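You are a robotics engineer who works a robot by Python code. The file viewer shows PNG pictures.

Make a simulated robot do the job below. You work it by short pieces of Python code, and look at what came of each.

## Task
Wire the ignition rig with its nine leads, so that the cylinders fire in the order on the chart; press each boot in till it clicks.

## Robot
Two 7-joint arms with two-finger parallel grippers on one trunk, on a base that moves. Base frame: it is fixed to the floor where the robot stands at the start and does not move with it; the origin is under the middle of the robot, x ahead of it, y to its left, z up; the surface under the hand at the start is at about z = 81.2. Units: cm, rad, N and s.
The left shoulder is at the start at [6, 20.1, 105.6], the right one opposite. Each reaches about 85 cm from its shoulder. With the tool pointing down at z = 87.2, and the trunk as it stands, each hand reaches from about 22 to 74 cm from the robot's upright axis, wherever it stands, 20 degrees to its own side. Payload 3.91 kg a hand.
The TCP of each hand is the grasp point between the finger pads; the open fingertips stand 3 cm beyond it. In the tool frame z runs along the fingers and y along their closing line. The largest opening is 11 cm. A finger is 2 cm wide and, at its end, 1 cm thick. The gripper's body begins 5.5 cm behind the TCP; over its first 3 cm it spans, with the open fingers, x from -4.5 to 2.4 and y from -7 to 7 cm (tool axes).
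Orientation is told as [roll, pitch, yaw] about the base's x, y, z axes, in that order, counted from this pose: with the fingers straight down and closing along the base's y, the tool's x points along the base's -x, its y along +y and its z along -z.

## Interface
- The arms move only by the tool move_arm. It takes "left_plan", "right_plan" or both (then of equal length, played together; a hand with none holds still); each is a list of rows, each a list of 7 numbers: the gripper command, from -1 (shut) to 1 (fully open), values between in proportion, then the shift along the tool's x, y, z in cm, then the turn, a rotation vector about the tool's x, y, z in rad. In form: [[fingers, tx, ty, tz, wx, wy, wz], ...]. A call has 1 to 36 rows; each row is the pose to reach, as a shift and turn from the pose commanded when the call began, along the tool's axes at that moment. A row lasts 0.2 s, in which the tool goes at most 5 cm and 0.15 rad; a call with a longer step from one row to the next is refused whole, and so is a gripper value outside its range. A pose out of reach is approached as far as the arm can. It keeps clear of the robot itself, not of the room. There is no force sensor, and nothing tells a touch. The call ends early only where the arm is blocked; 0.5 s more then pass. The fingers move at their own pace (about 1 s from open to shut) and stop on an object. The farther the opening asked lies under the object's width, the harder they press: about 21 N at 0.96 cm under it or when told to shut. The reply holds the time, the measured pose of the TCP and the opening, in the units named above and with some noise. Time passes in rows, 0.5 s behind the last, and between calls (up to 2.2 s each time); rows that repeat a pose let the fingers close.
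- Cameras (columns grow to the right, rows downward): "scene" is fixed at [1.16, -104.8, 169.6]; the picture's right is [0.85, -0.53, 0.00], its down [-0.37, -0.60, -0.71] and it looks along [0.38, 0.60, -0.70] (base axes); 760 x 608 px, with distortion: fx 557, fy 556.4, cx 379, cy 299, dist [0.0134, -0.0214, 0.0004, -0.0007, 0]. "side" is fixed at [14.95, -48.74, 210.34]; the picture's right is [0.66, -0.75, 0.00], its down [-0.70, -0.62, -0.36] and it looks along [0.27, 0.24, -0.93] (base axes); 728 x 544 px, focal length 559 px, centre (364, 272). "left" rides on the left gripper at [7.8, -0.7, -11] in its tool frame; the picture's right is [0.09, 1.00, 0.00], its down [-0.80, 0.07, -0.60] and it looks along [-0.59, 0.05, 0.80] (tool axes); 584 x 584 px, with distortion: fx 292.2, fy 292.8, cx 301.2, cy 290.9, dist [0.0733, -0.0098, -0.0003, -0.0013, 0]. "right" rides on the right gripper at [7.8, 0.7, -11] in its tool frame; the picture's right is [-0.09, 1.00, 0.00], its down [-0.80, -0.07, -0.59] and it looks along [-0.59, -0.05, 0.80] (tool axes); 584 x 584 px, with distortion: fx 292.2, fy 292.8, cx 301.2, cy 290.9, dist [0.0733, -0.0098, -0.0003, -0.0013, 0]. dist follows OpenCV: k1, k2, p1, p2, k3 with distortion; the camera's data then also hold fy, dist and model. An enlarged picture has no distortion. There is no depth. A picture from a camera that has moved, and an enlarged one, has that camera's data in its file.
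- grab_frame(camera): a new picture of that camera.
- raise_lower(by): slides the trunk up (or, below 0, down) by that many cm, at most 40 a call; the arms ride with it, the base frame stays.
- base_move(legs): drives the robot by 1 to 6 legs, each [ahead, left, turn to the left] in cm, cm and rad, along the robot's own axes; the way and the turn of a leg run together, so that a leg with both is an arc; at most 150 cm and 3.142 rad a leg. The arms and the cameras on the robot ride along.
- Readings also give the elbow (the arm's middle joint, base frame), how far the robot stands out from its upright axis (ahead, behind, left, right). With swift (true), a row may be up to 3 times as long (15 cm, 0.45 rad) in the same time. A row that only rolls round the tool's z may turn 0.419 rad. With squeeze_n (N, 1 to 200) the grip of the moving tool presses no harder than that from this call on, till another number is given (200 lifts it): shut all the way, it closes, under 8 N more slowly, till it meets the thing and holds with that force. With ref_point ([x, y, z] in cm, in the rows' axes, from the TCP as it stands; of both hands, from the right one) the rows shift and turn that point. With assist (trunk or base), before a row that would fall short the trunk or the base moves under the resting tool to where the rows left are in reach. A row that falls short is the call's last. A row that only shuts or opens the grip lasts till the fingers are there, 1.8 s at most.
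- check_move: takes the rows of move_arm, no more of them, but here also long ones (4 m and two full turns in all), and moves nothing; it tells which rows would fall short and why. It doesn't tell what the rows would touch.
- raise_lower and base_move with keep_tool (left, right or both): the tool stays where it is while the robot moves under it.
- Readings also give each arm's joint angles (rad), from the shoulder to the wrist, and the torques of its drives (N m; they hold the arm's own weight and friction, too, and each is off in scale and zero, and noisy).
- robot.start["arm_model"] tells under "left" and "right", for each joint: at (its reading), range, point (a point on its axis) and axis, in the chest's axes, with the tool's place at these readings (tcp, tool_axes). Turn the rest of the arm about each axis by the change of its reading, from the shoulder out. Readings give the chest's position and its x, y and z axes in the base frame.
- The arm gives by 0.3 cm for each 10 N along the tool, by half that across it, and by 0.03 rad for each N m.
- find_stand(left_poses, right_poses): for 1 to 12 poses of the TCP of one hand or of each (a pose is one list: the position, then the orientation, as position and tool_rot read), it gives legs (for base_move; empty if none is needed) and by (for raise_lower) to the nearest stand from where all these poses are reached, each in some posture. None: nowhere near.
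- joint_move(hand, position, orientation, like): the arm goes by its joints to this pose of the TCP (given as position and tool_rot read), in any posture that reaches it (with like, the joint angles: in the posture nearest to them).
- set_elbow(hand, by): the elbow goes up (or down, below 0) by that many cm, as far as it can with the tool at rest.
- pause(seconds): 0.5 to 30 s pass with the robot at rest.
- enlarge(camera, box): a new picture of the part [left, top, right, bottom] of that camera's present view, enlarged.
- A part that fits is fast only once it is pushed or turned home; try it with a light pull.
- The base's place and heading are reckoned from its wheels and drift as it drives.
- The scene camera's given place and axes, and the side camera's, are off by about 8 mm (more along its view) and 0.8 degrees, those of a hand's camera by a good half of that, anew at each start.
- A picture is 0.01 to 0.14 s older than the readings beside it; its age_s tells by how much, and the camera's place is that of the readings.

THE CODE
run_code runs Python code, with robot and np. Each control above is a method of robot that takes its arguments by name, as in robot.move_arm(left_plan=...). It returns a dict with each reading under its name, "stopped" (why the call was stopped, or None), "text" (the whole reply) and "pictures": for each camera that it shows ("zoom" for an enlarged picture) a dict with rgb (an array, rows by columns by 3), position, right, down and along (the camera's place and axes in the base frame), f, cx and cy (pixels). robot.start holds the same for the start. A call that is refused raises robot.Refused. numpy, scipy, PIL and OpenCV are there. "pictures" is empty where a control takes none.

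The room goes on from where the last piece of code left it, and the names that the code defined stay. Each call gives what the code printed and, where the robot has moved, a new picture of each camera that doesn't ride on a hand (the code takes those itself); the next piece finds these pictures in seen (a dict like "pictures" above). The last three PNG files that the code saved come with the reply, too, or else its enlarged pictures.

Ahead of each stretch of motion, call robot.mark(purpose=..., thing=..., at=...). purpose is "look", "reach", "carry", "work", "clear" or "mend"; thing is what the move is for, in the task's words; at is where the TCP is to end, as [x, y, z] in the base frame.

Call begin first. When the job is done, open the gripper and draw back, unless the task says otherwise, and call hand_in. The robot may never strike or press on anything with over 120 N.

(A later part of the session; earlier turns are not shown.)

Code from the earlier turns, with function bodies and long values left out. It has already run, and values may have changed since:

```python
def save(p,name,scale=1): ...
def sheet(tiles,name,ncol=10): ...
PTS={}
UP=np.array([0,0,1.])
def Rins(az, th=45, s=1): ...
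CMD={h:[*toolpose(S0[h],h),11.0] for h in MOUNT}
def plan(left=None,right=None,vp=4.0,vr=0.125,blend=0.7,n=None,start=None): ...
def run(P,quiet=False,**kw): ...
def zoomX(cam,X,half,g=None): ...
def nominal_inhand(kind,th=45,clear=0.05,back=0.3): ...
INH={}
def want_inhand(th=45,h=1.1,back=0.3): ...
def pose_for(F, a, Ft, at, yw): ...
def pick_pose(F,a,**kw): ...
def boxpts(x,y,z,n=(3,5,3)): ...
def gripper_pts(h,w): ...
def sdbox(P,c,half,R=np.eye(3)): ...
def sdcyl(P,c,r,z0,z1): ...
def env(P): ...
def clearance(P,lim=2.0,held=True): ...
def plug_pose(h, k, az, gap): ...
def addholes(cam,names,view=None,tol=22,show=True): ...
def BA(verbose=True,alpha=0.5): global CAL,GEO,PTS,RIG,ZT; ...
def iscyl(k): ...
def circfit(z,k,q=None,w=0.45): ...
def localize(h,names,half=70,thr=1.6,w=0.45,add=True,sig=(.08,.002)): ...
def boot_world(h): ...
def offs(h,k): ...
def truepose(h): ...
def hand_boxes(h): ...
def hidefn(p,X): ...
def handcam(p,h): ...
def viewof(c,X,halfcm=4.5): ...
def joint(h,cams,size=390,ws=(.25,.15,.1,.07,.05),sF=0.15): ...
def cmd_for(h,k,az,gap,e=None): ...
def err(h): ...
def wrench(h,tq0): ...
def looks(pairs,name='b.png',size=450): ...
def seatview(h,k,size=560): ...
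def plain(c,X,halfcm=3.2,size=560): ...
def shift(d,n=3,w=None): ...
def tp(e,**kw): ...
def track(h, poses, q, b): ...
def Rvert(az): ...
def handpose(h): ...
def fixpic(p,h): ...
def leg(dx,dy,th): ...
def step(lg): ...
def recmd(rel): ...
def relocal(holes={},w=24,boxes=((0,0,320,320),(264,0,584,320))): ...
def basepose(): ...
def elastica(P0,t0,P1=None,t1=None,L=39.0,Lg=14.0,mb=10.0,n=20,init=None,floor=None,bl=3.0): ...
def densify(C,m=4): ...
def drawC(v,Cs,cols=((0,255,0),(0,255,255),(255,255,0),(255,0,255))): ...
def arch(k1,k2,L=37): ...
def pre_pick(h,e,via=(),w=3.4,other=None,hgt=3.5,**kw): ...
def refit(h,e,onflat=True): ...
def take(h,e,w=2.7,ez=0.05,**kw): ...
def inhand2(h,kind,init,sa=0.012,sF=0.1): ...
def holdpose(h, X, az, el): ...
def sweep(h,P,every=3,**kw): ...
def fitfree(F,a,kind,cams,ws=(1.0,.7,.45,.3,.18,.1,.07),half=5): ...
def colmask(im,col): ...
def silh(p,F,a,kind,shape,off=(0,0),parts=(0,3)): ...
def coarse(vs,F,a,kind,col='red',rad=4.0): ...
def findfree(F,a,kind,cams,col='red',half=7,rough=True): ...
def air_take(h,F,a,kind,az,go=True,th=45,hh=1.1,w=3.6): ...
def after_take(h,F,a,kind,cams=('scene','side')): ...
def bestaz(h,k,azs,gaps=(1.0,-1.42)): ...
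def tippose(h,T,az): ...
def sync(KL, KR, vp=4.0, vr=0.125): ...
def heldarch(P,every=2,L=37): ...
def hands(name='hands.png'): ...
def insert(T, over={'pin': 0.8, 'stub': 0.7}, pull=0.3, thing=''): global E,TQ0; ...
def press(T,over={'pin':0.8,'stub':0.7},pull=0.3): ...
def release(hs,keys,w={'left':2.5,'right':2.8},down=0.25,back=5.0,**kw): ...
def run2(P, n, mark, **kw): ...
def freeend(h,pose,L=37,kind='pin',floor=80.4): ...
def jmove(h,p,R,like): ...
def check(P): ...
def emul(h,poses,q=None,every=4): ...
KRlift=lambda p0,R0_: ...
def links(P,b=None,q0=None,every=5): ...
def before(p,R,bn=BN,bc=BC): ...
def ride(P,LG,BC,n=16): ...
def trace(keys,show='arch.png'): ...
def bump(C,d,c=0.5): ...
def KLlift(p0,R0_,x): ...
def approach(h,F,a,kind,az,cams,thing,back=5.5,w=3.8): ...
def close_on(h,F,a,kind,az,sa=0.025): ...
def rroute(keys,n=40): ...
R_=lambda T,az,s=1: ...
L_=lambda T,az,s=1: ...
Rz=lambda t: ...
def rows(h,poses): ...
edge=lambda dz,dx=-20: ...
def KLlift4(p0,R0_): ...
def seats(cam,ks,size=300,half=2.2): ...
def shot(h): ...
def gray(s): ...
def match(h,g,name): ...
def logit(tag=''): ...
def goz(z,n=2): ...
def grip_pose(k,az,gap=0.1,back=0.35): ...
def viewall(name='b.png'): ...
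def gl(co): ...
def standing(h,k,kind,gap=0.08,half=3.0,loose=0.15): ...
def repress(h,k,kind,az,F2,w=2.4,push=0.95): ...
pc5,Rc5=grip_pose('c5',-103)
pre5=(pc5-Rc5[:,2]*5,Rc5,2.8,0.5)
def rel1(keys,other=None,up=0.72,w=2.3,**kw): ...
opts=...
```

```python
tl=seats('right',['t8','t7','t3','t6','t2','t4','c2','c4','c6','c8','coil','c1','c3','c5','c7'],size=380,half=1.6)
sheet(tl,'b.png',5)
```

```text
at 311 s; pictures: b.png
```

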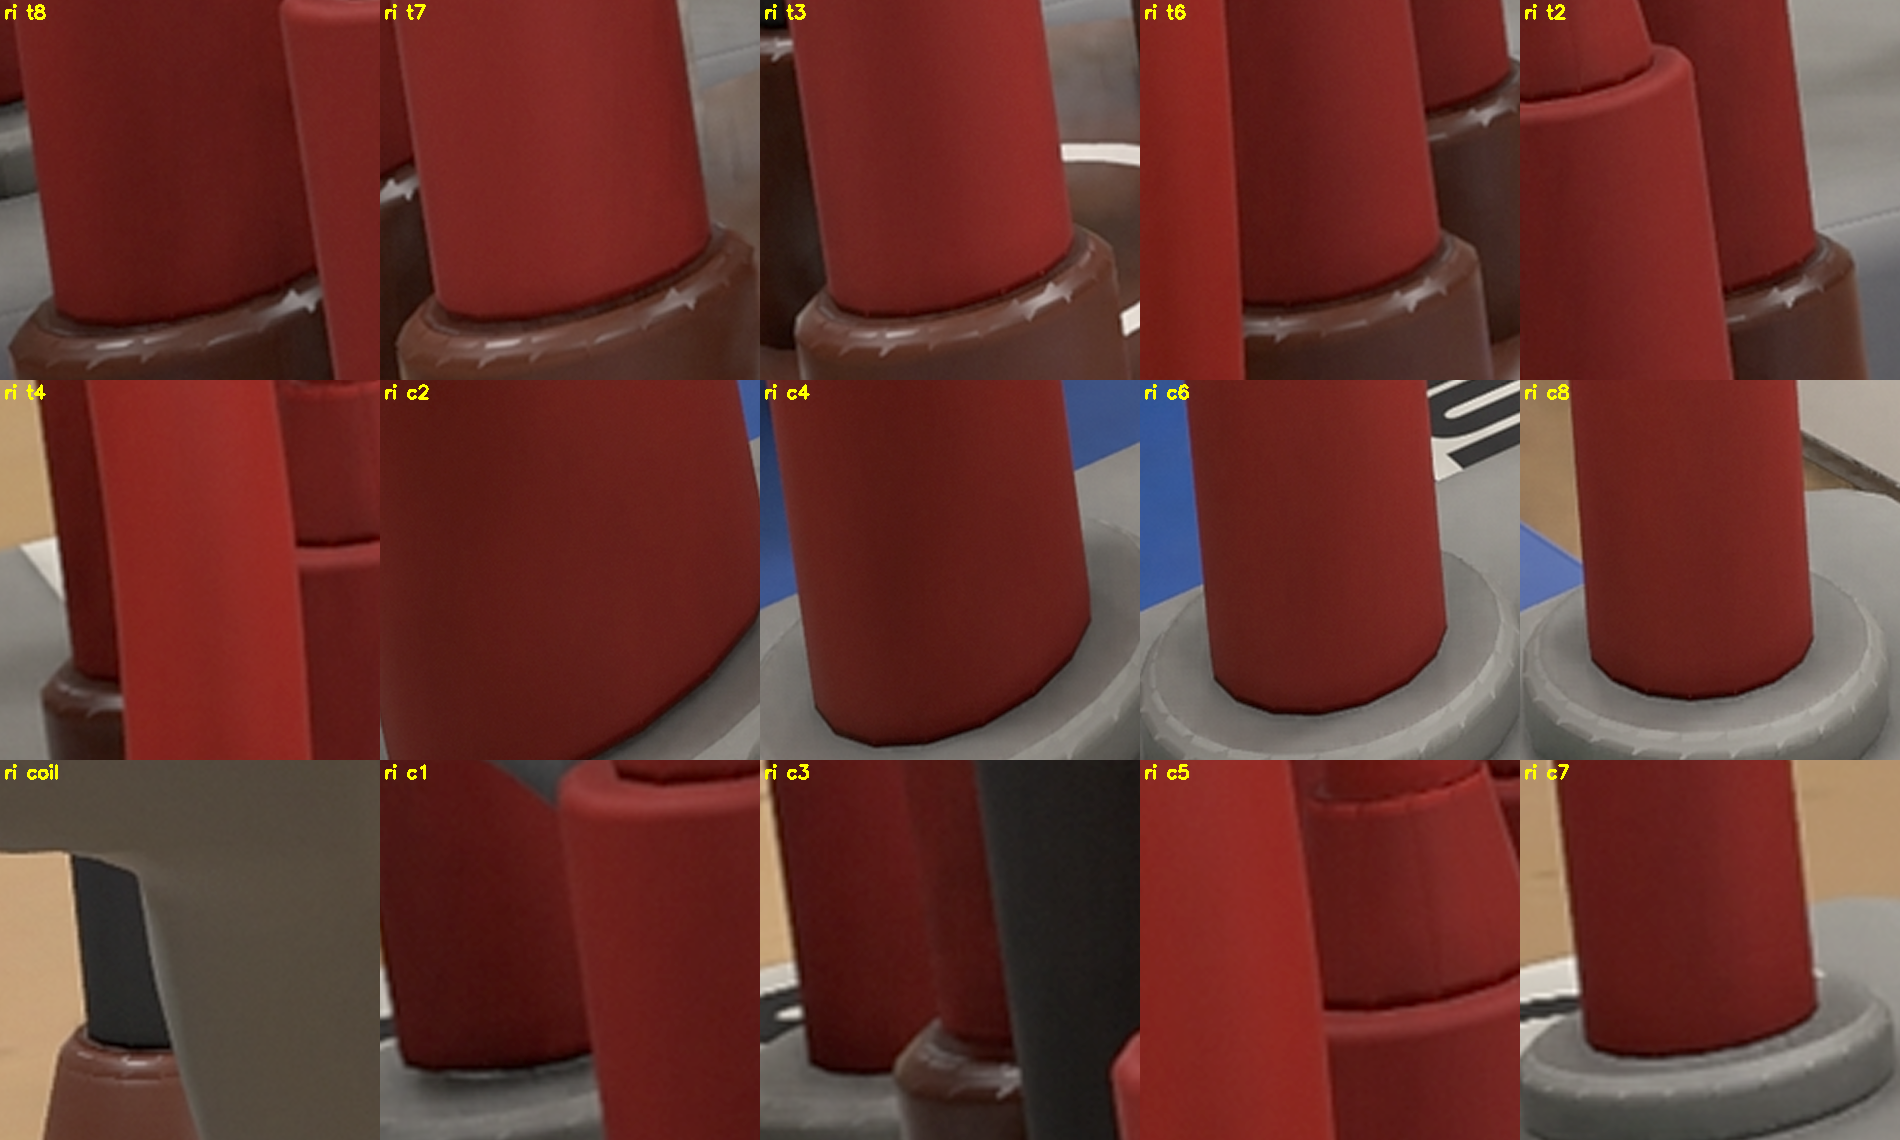

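```python
P=rel1(opts['c'],blend=1.2);assert check(P)
robot.mark(purpose='mend',thing='boot on cylinder 5',at=list(map(float,pc5)))
run(P);INH.clear();hands()
F2,t_=standing('left','c5','stub',gap=0.15)
sheet([t_]+seats('left',['c5','c3','c1','c7','t1','t5','t4','t2','coil'],size=380,half=1.7),'b.png',5)
```

```text
29 rows: every row is in reach
t 318.4 stopped None chest [5.02, 0.46, 108.43]
left [50.954  2.85  94.   ] d [-0.096  0.059  0.158] dr [-3.8 -2.7  0.7] w 2.8 df [ 0.01  0.07 -0.  ] 
   q [0.805, 0.44, 0.297, 2.026, 0.492, 0.777, -2.218] el [38.67, 27.99, 133.37] 
   tq [-2.84, -10.51, 2.93, -2.7, 0.39, 0.46, 0.04]
left c5 seen at [0.005 0.201 0.101] [ 0.001 -0.001 -1.   ]
Traceback (most recent call last):
  File "code166", line 5, in <module>
    sheet([t_]+seats('left',['c5','c3','c1','c7','t1','t5','t4','t2','coil'],size=380,half=1.7),'b.png',5)
    ~~~~~^^^^^^^^^^^^^^^^^^^^^^^^^^^^^^^^^^^^^^^^^^^^^^^^^^^^^^^^^^^^^^^^^^^^^^^^^^^^^^^^^^^^^^^^^^^^^^^^^
  File "code5", line 51, in sheet
    save(np.vstack([np.hstack(tiles[i:i+ncol]) for i in range(0,len(tiles),ncol)]),name)
                    ~~~~~~~~~^^^^^^^^^^^^^^^^^
ValueError: all the input array dimensions except for the concatenation axis must match exactly, but along dimension 0, the array at index 0 has size 480 and the array at index 1 has size 380
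at 318 s; pictures: scene, side, hands.png
```

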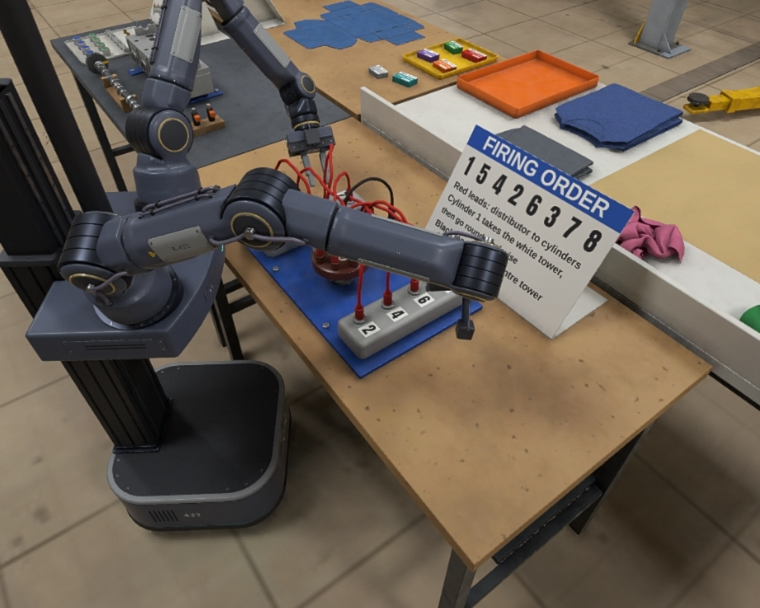

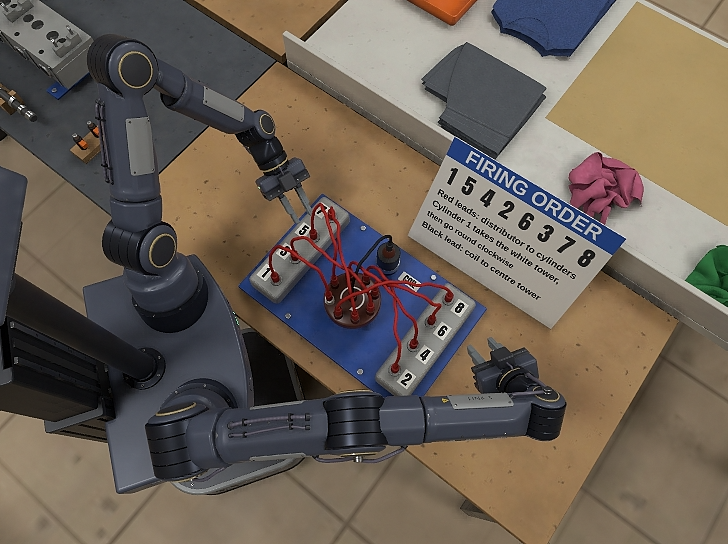

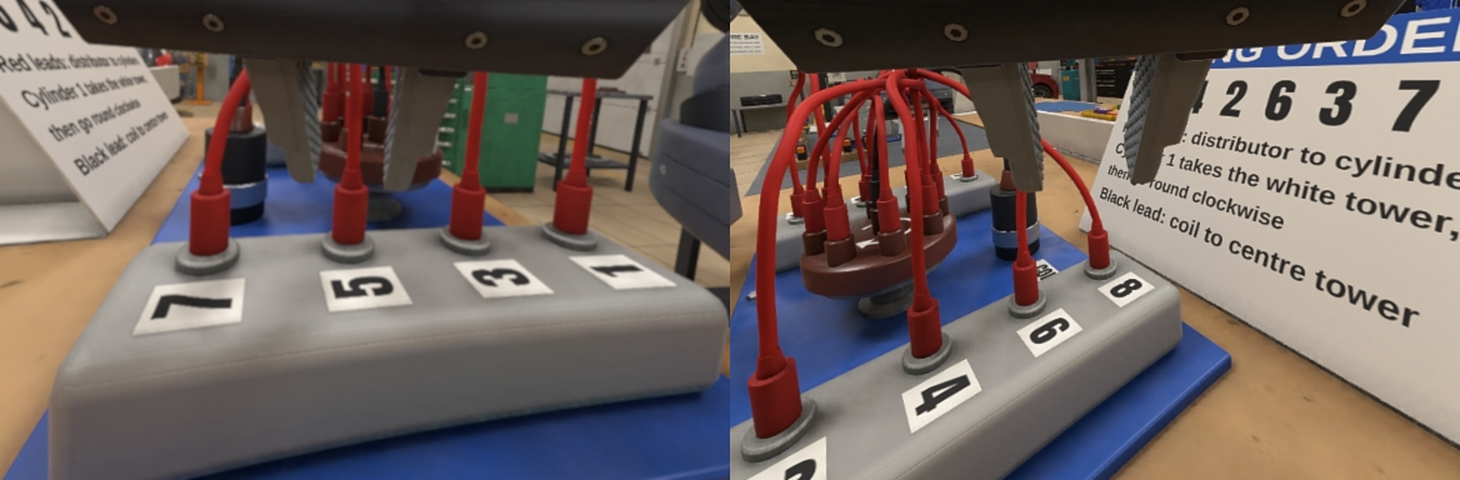

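```python
sheet([t_]+seats('left',['c5','c3','c1','c7','t5','t4','t2'],size=480,half=1.9),'b.png',4)
```

```text
at 318 s; pictures: b.png
```

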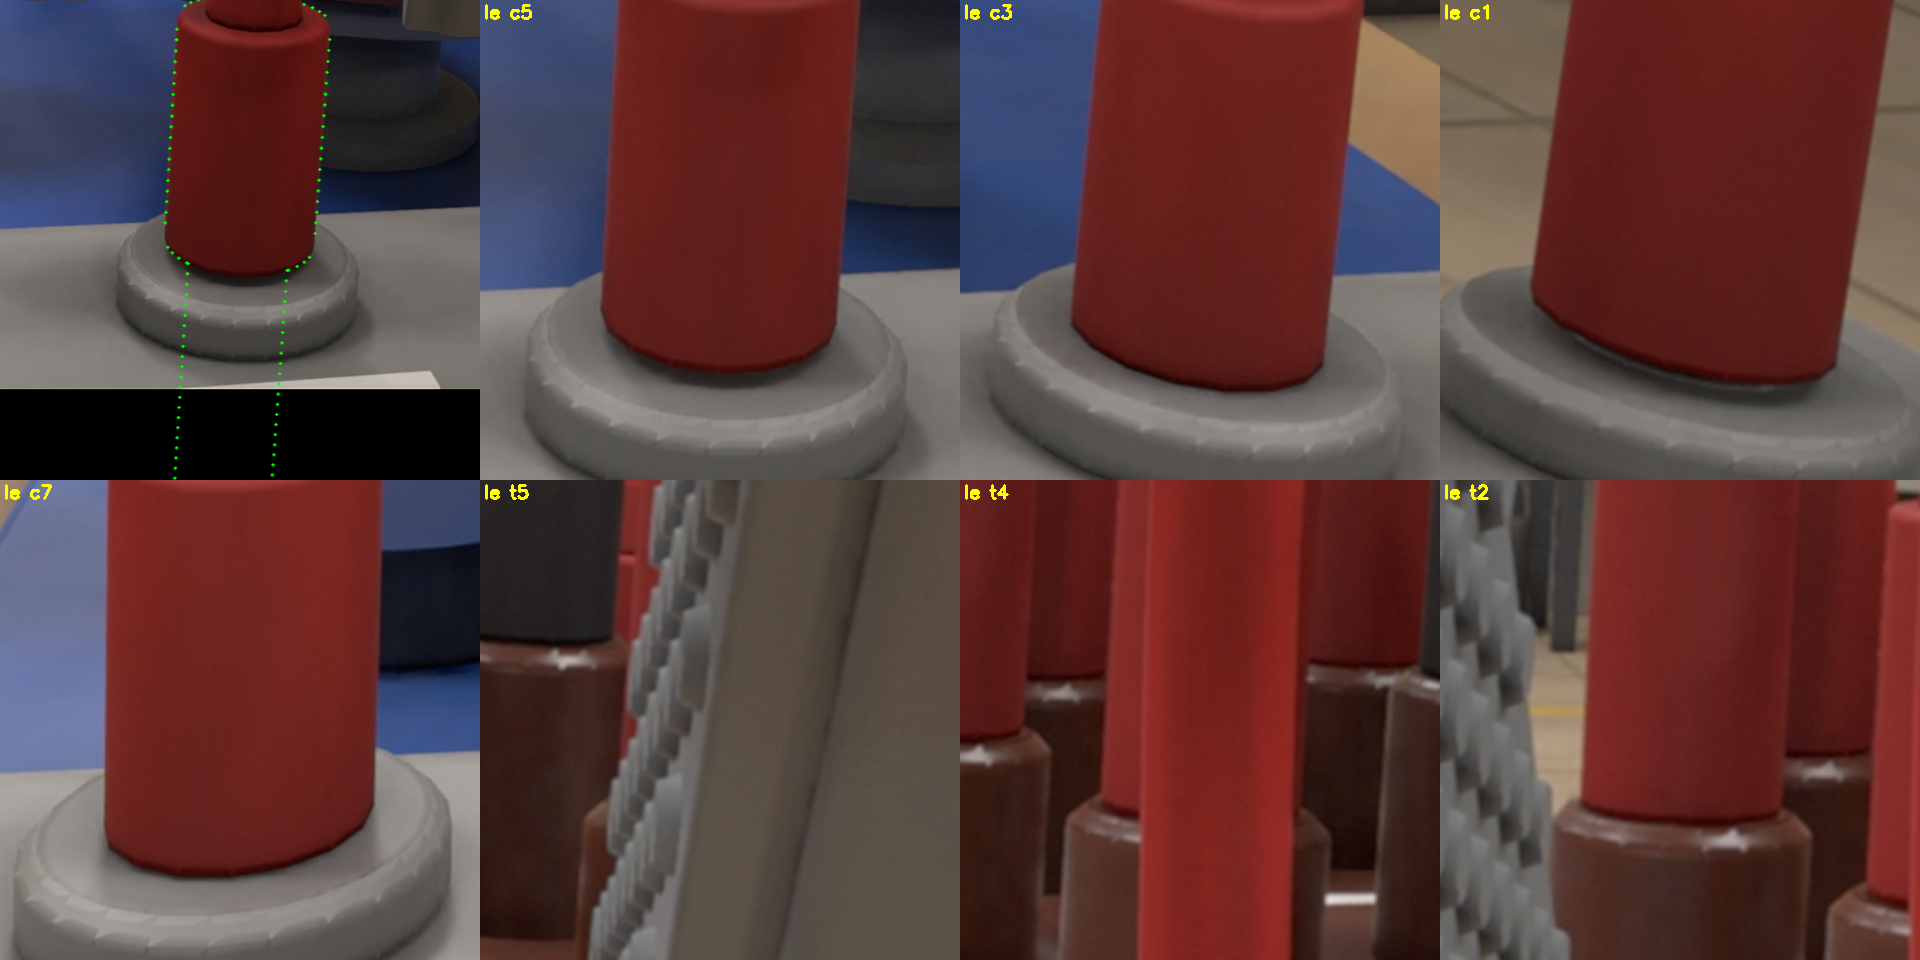

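```python
tl,tq=repress('left','c5','stub',-103,PTS['c5']+[0.0,0.1,0.12],w=2.8,push=1.05);sheet(tl,'b.png',2)
pc1,Rc1=grip_pose('c1',-115);pre1=(pc1-Rc1[:,2]*5,Rc1,2.8,0.5)
P=rel1([(np.array([44.5,4.5,95.]),Rins(-111),2.8),pre1],up=0.75,w=2.8,blend=0.8);clearance(P,held=False,lim=2.5);Q=links(P,every=3)
```

```text
left 5 rows; near: {('finger', 'boot c5'): (-0.2, 4), ('finger', 'bank'): (0.7, 3), ('finger', 'cable 5'): (0.7, 4)}
t 320.1 stopped None chest [5.03, 0.45, 108.43]
left [50.139 -0.68  90.396] d [-0.212 -0.068  0.228] dr [-7.4 -4.1  2.6] w 1.68 df [-0.01  0.16  0.01] 
   q [0.761, 0.571, 0.325, 2.047, 0.522, 0.611, -2.241] el [42.04, 27.51, 130.53] 
   tq [-2.58, -11.67, 3.22, -1.49, 0.31, 0.54, -0.02]
pressed [-3.658  2.307 25.791] moved [ 0.06   0.177 -0.125]
left 13 rows; near: {('finger', 'bank'): (0.1, 0), ('finger', 'boot c5'): (-0.2, 0), ('finger', 'cable 5'): (0.8, 1), ('body', 'cable 5'): (2.4, 0), ('finger', 'cable 3'): (2.2, 9), ('finger', 'boot c3'): (2.3, 10), ('finger', 'cable 1'): (2.4, 12)}
   left 0 [ 0.75  0.6   0.32  2.03  0.51  0.6  -2.24] 0.0 elbow [ 43.  27. 130.]
   left 3 [ 0.76  0.57  0.31  2.03  0.5   0.63 -2.23] 0.0 elbow [ 42.  27. 131.]
   left 6 [ 0.83  0.41  0.3   2.1   0.46  0.79 -2.27] 0.0 elbow [ 37.  27. 134.]
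   left 9 [ 0.84  0.33  0.33  2.27  0.46  0.76 -2.36] 0.0 elbow [ 35.  27. 136.]
   left 12 [ 0.82  0.34  0.36  2.37  0.49  0.66 -2.39] 0.0 elbow [ 36.  27. 136.]
arm axes apart (44.5, 12) links near {}
at 321 s; pictures: scene, side, b.png
```

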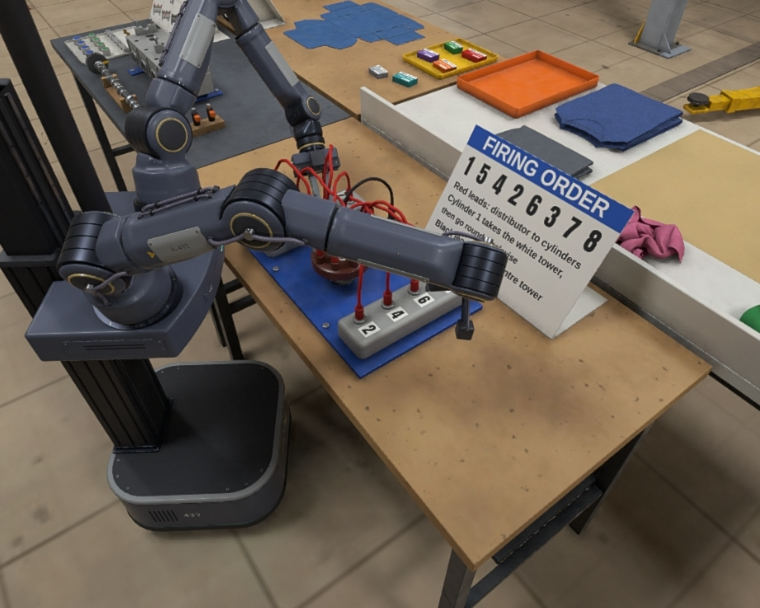

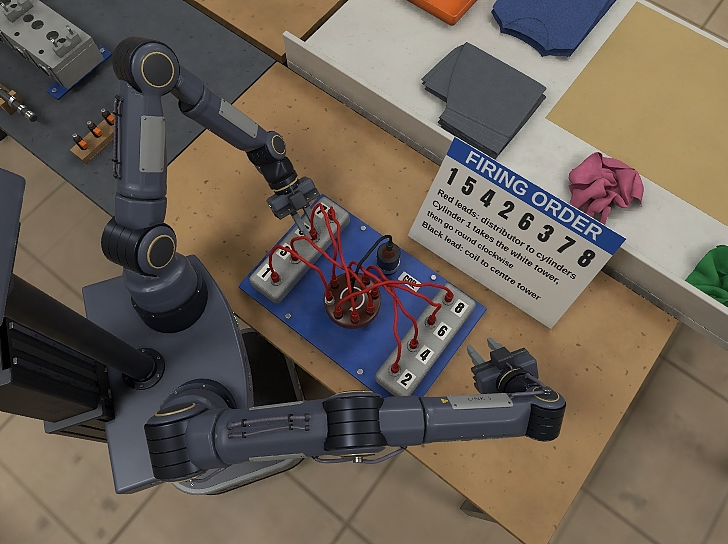

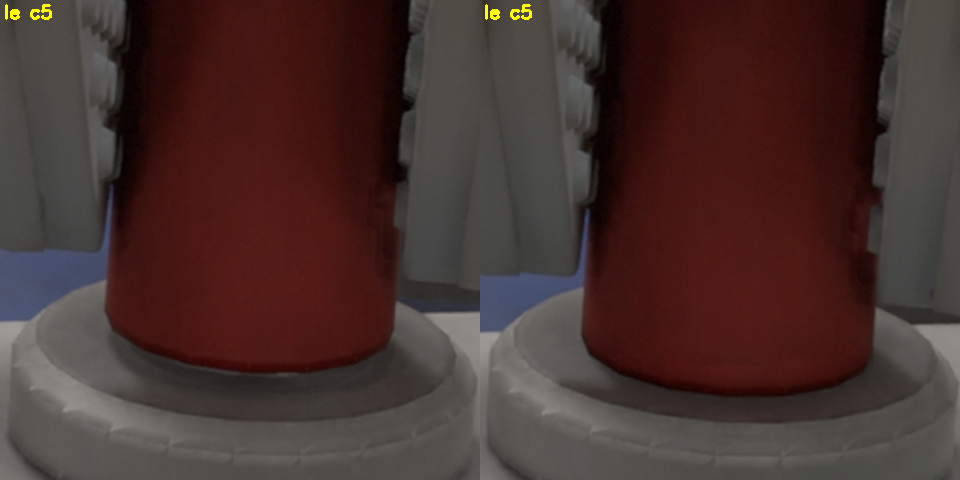

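```python
assert check(P)
robot.mark(purpose='mend',thing='boot on cylinder 1',at=list(map(float,pc1)))
run(P);INH.clear()
F2,t_=standing('left','c1','stub',gap=0.15)
sheet([t_]+seats('left',['c1','c3','c5','t1','t5','t8','t4'],size=480,half=1.9),'b.png',4)
```

```text
13 rows: every row is in reach
t 324.6 stopped None chest [4.91, 0.35, 108.54]
left [38.024  1.471 94.089] d [-0.115 -0.048  0.247] dr [-8.3 -0.4  5.4] w 2.84 df [-0.11  0.11  0.  ] 
   q [0.84, 0.325, 0.379, 2.375, 0.501, 0.667, -2.393] el [35.26, 27.83, 135.68] 
   tq [-2.02, -8.51, 2.15, -1.4, 0.27, 0.71, 0.06]
left c1 seen at [-0.031  0.071  0.219] [-0.  0. -1.]
c5 not in view
at 325 s; pictures: scene, side, b.png
```

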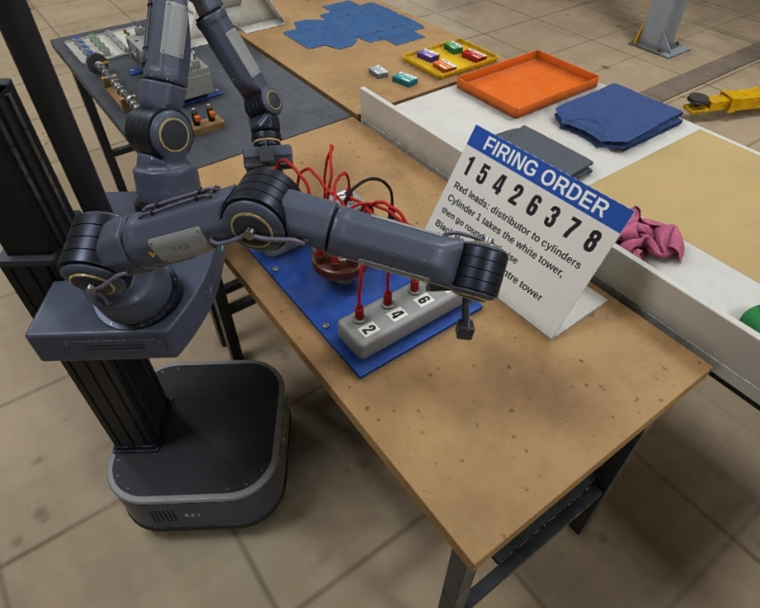

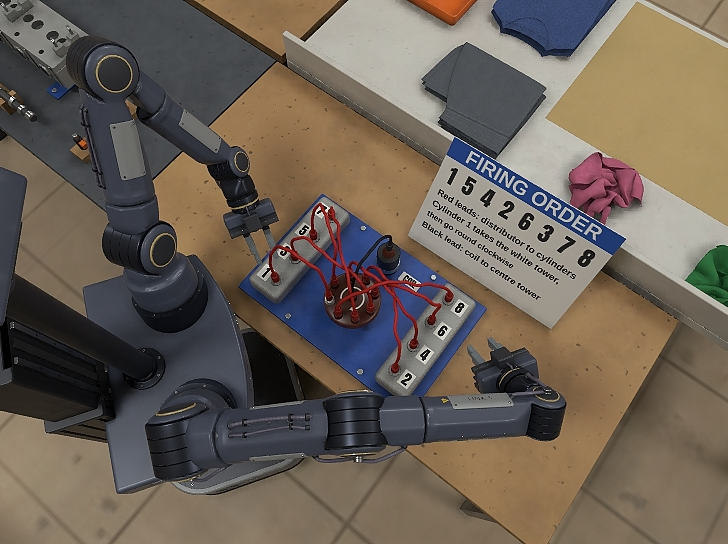

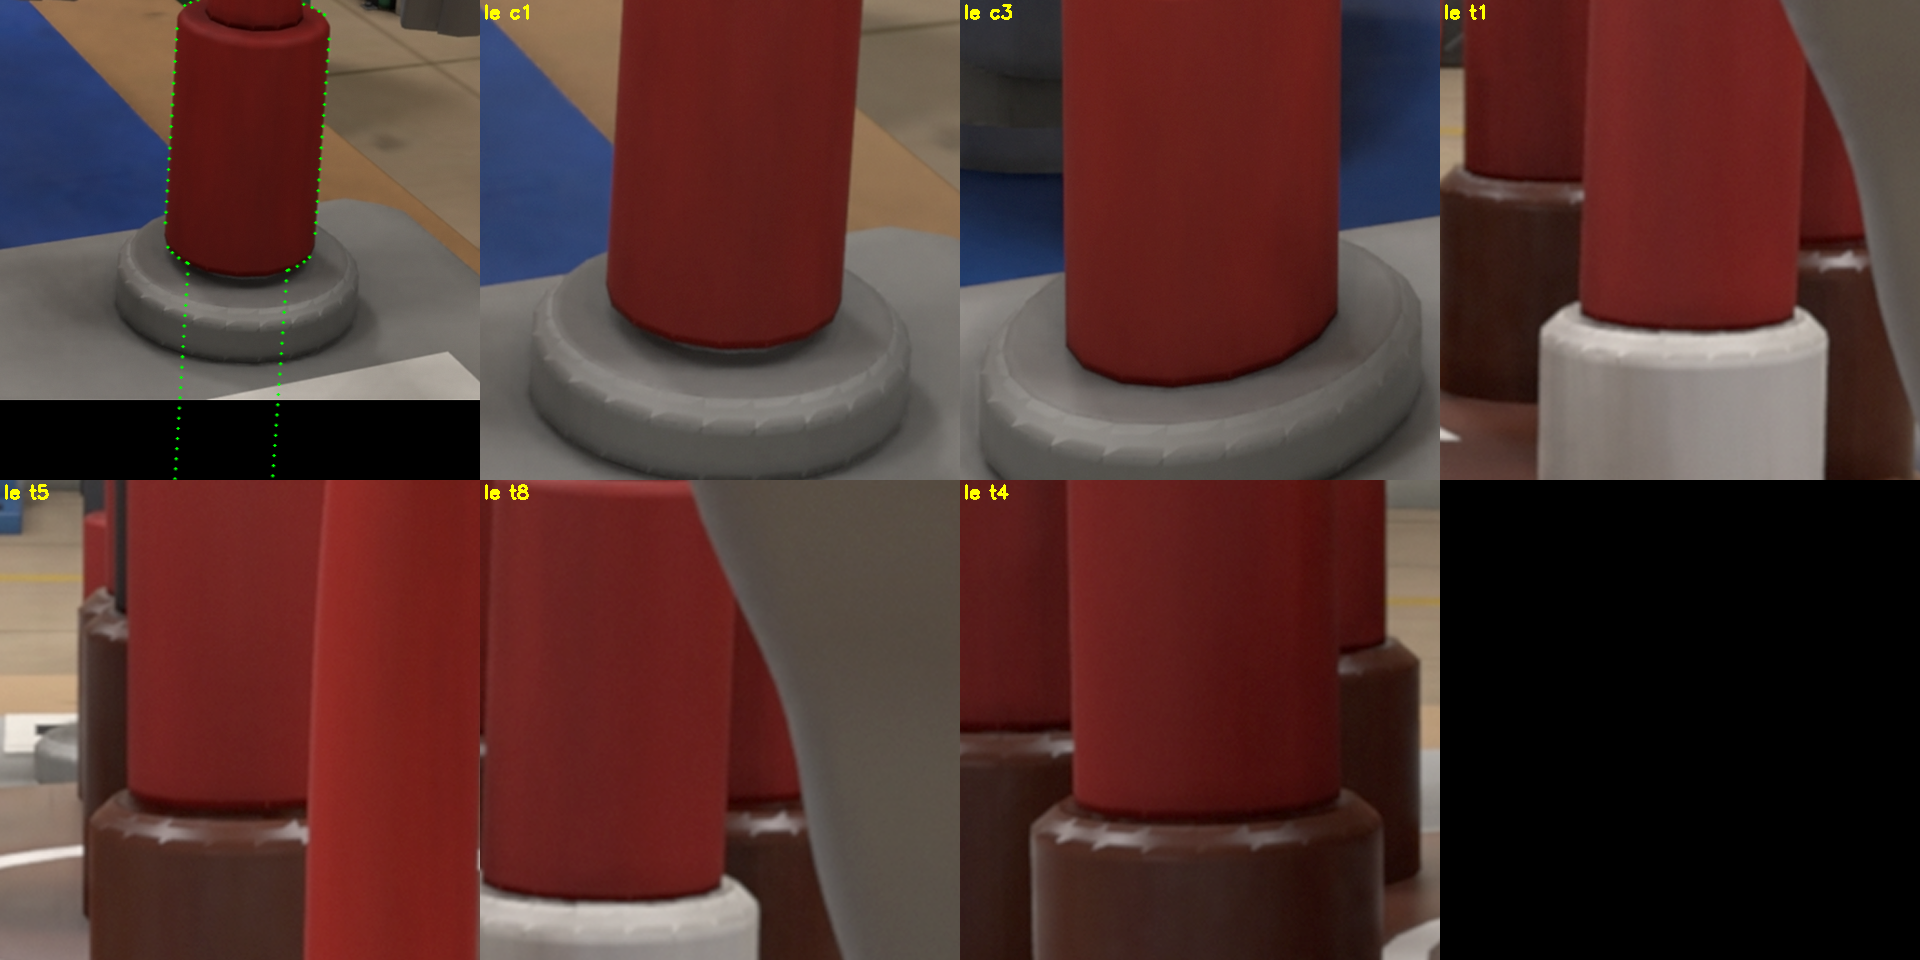

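```python
tl,tq=repress('left','c1','stub',-115,PTS['c1']+[-0.03,0.05,0.18],w=2.8,push=1.05);sheet(tl,'b.png',2)
P=rel1([(np.array([48,14,101.]),Rins(-112),5.0)],up=0.72,w=2.9,blend=1.0);clearance(P,held=False,lim=2.5);Q=links(P,every=3)
```

```text
left 5 rows; near: {('finger', 'boot c1'): (-0.2, 4), ('finger', 'bank'): (0.7, 4), ('body', 'cable 3'): (1.0, 4), ('finger', 'cable 1'): (0.7, 4)}
t 326.5 stopped None chest [4.92, 0.37, 108.54]
left [36.751 -1.66  90.195] d [ 0.021 -0.072  0.055] dr [-5.9  1.8  1.6] w 1.65 df [-0.09  0.05  0.03] 
   q [0.777, 0.524, 0.412, 2.402, 0.543, 0.429, -2.417] el [40.81, 27.43, 132.06] 
   tq [-2.92, -9.76, 3.14, -0.23, 0.48, 0.73, -0.03]
pressed [ 1.682  0.844 32.842] moved [-0.081  0.073 -0.153]
left 12 rows; near: {('finger', 'bank'): (0.1, 0), ('finger', 'boot c1'): (-0.2, 0), ('finger', 'cable 1'): (0.9, 1), ('body', 'cable 1'): (1.2, 0), ('body', 'cable 3'): (0.9, 0), ('finger', 'boot c3'): (2.2, 4)}
   left 0 [ 0.77  0.56  0.41  2.4   0.54  0.4  -2.42] 0.0 elbow [ 42.  27. 131.]
   left 3 [ 0.78  0.51  0.4   2.4   0.53  0.45 -2.41] 0.0 elbow [ 40.  27. 132.]
   left 6 [ 0.86  0.29  0.33  2.3   0.44  0.78 -2.38] 0.0 elbow [ 34.  27. 136.]
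   left 9 [ 0.97  0.2   0.25  2.06  0.36  1.14 -2.38] 0.0 elbow [ 31.  27. 138.]
   left 11 [ 1.    0.2   0.23  1.95  0.35  1.25 -2.38] 0.0 elbow [ 31.  28. 138.]
arm axes apart (41.2, 0) links near {}
at 328 s; pictures: scene, side, b.png
```

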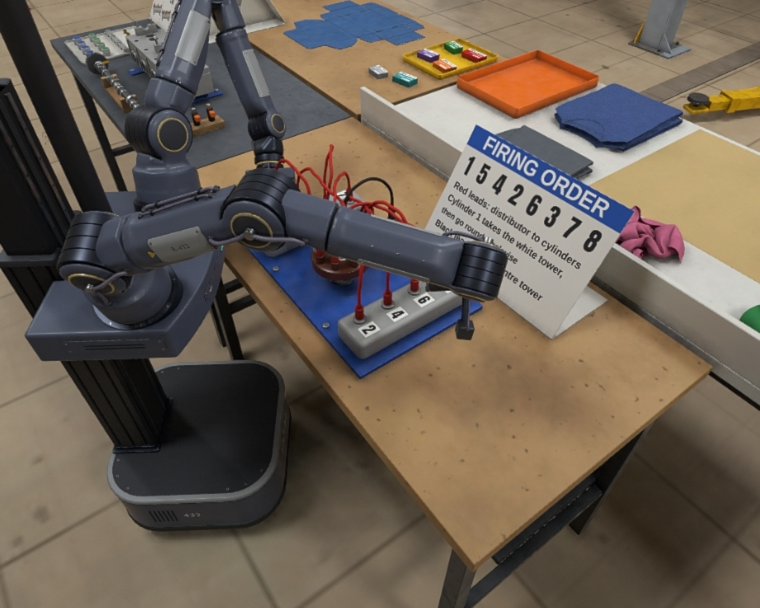

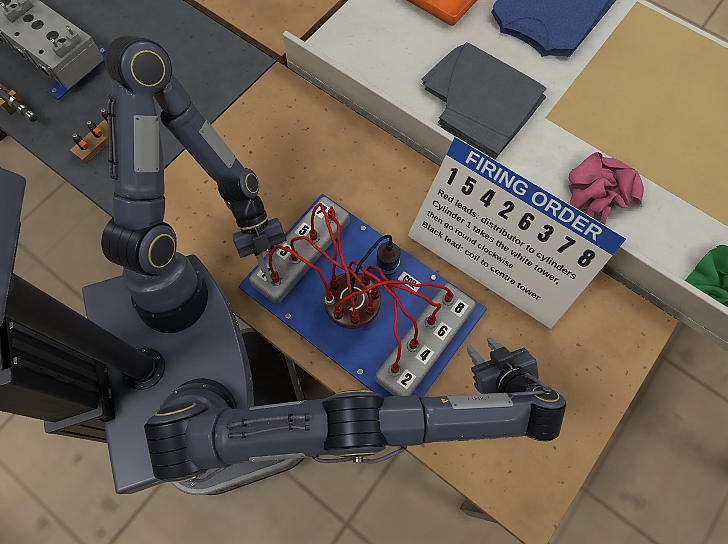

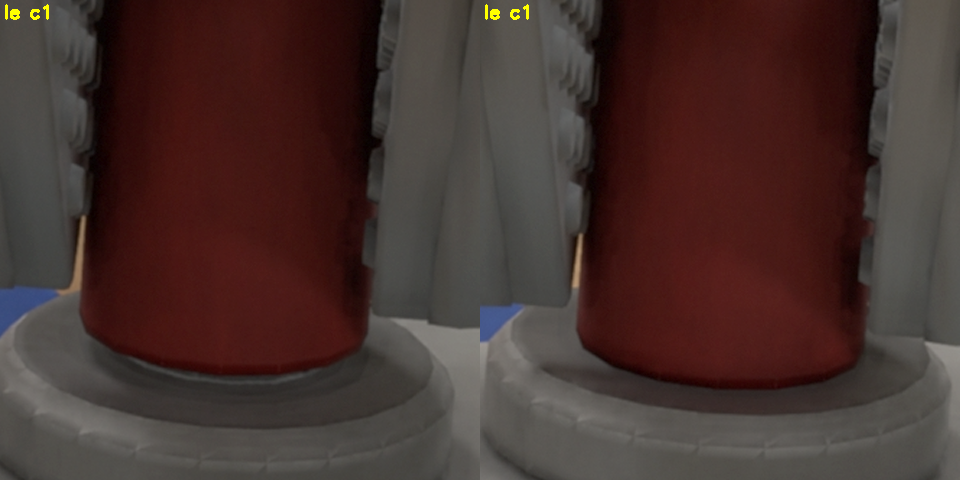

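```python
P=rel1([(np.array([49,14,99.]),Rins(-106),5.0)],up=0.72,w=2.9,blend=1.0);assert check(P);clearance(P,held=False,lim=2.0)
robot.mark(purpose='clear',thing='ignition rig',at=list(map(float,P['left'][-1][0])))
run(P);INH.clear()
tl=seats('left',['c1','c3','c5','c7','t1','t5','t4','t2','coil'],size=320,half=1.8)+seats('right',['c2','c4','c6','c8','t8','t7','t3','t6','tc'],size=320,half=1.8)
sheet(tl,'b.png',6)
save(zoomX('side',[47,-20,92],125)['rgb'],'a.png',1.8);hands()
```

```text
12 rows: every row is in reach
left 12 rows; near: {('finger', 'bank'): (0.1, 0), ('finger', 'boot c1'): (-0.2, 0), ('finger', 'cable 1'): (0.9, 1), ('body', 'cable 1'): (1.2, 0), ('body', 'cable 3'): (0.9, 0)}
t 331.4 stopped None chest [5.0, 0.4, 108.4]
left [48.853 14.066 99.149] d [-0.147  0.066  0.149] dr [-5.7 -1.2  3.9] w 5.03 df [ 0.04  0.27 -0.06] 
   q [1.04, 0.236, 0.229, 1.969, 0.398, 1.162, -2.374] el [31.9, 28.52, 137.04] 
   tq [-1.58, -10.05, 1.84, -3.24, 0.52, 0.56, -0.01]
at 331 s; pictures: scene, side, b.png, a.png, hands.png
```

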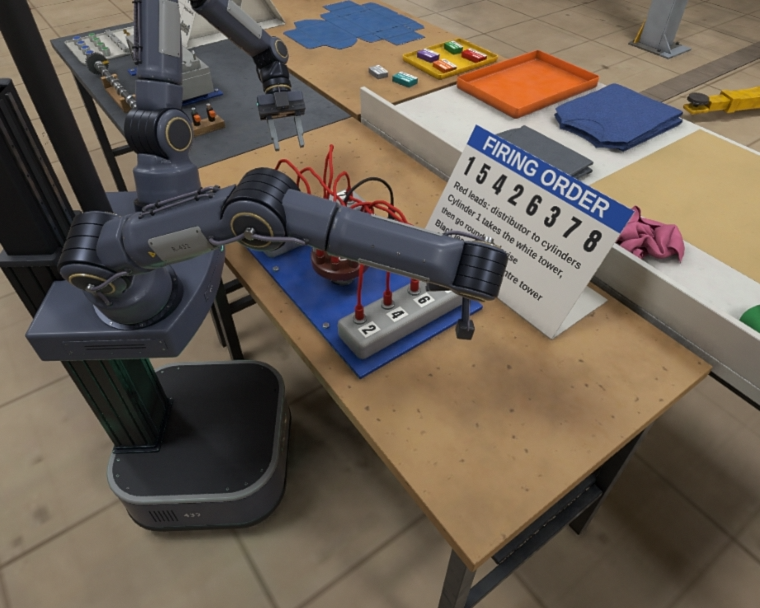

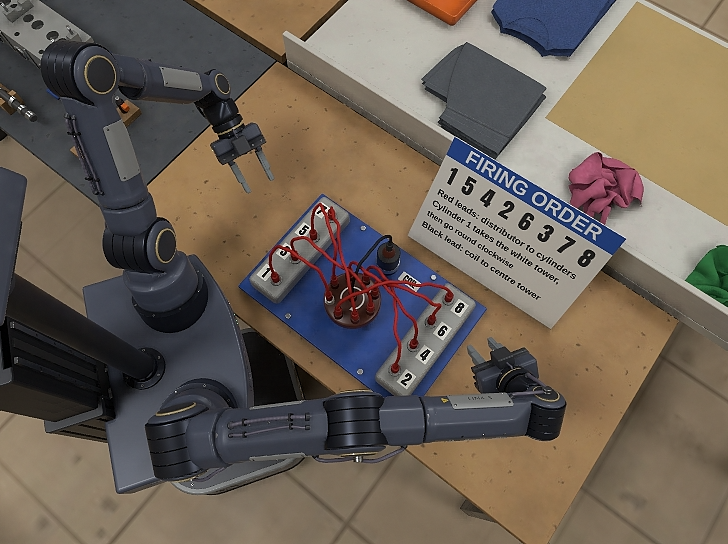

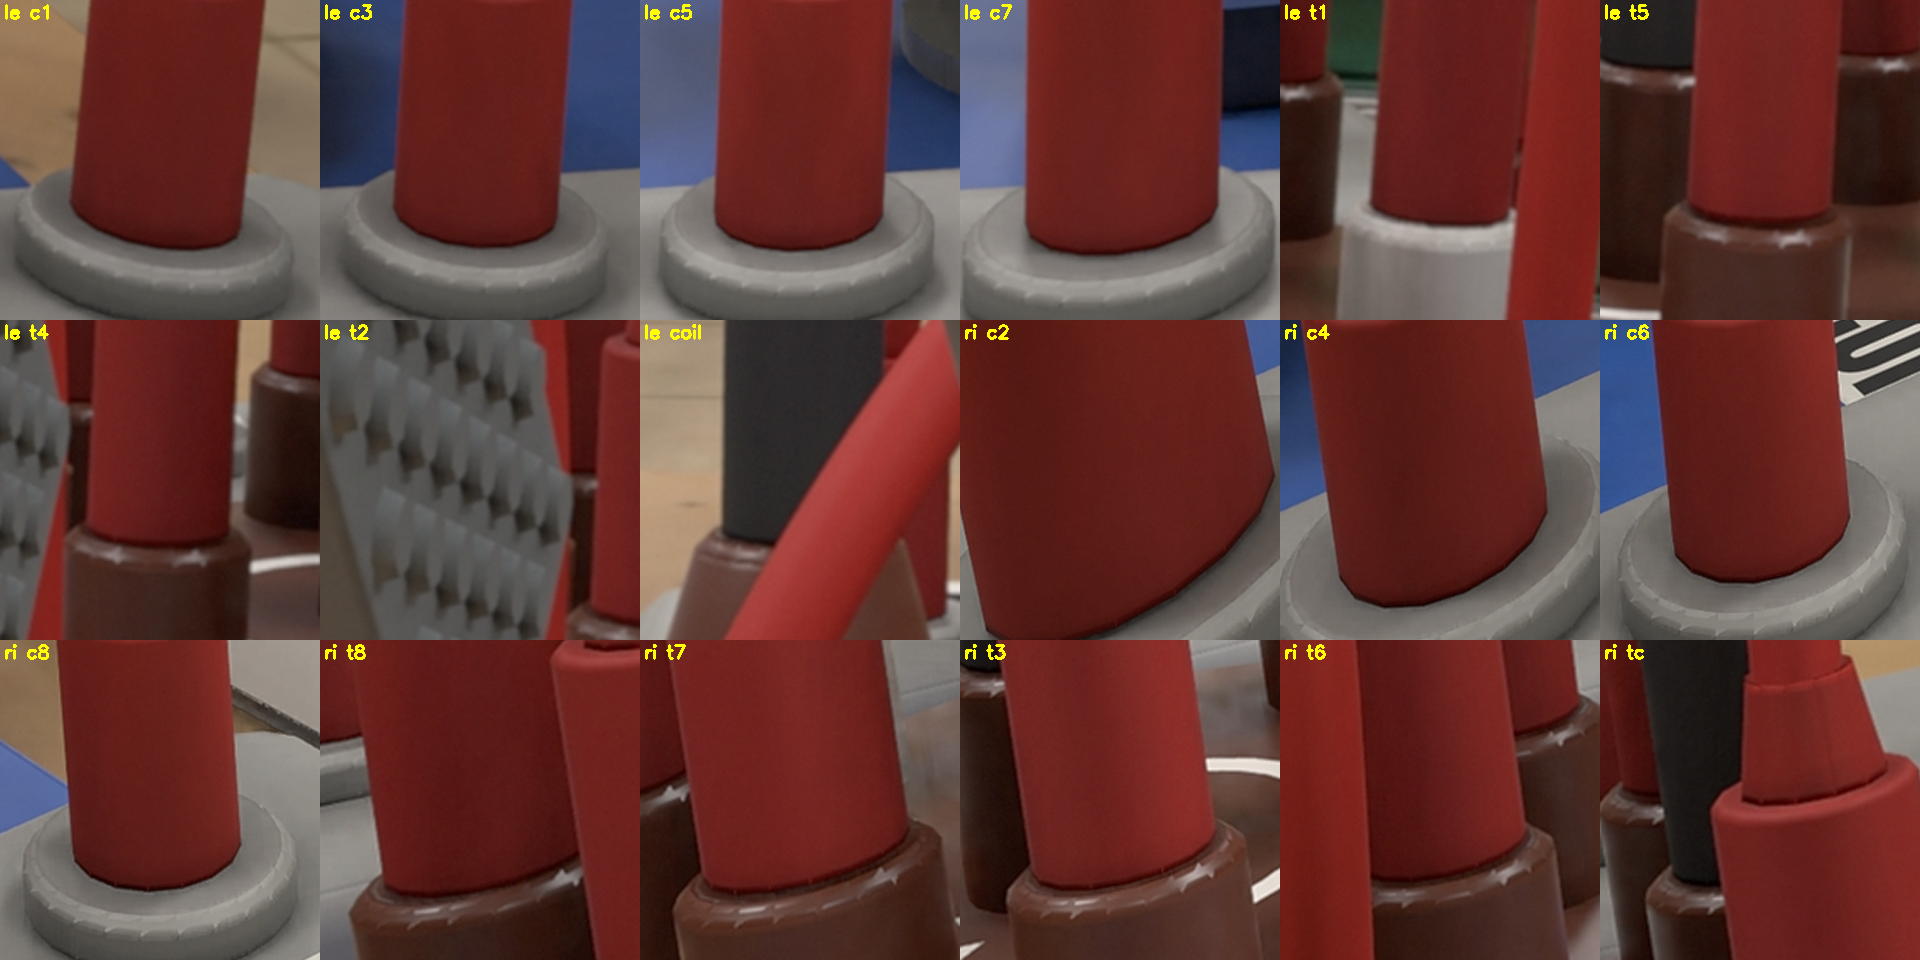

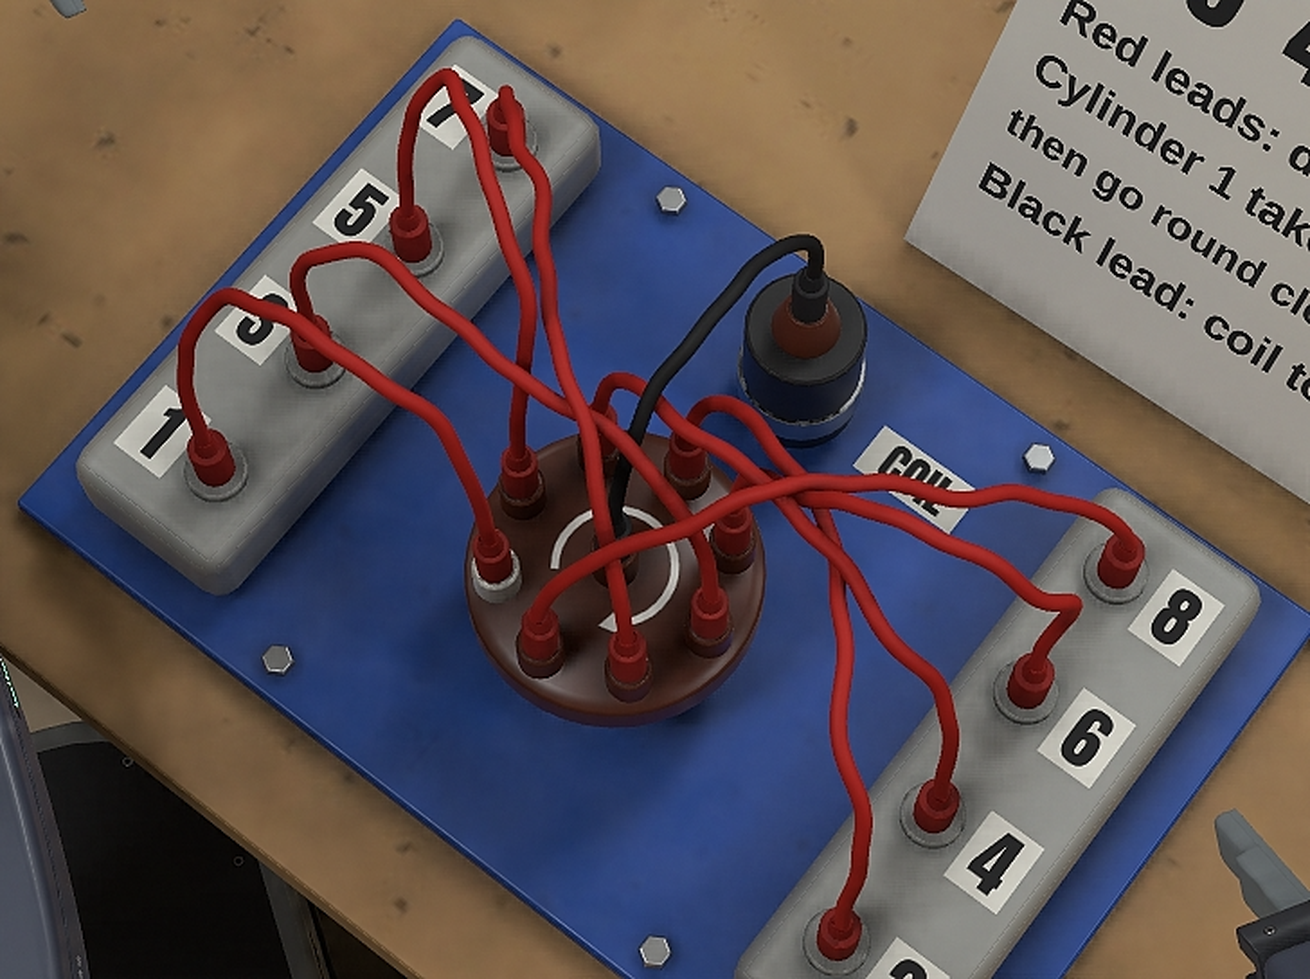

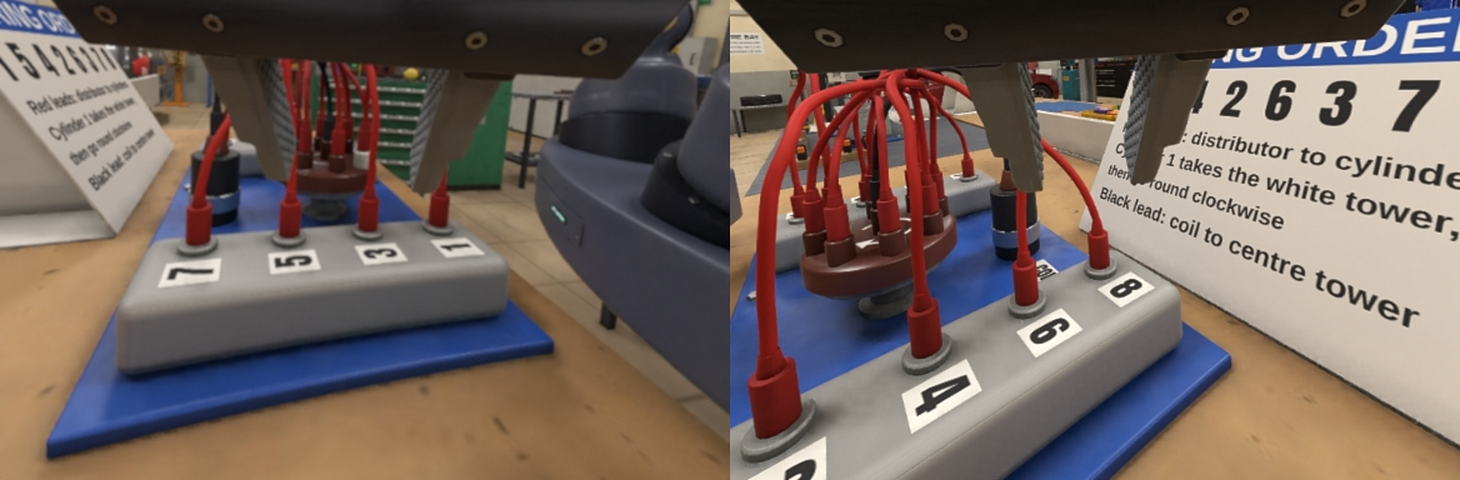

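```python
tl=seats('right',['c2','c4'],size=420,half=3.0)+seats('scene',['c2','c4','c6'],size=420,half=2.4)
sheet(tl,'b.png',5)
im=[]
for c_ in('scene','side'):
    A_=robot.start['pictures'][c_]['rgb'];B_=robot.grab_frame(camera=c_)['pictures'][c_]['rgb']
    im.append(((A_.astype(float)+B_)/2).astype(np.uint8)[:544,:728])
save(np.hstack(im),'a.png',1.25)
clearance({h:[CMD[h]] for h in CMD},held=False,lim=14)
```

```text
left 1 rows; near: {}
right 1 rows; near: {}
hands apart 58.4 boot gap []
at 331 s; pictures: a.png
```

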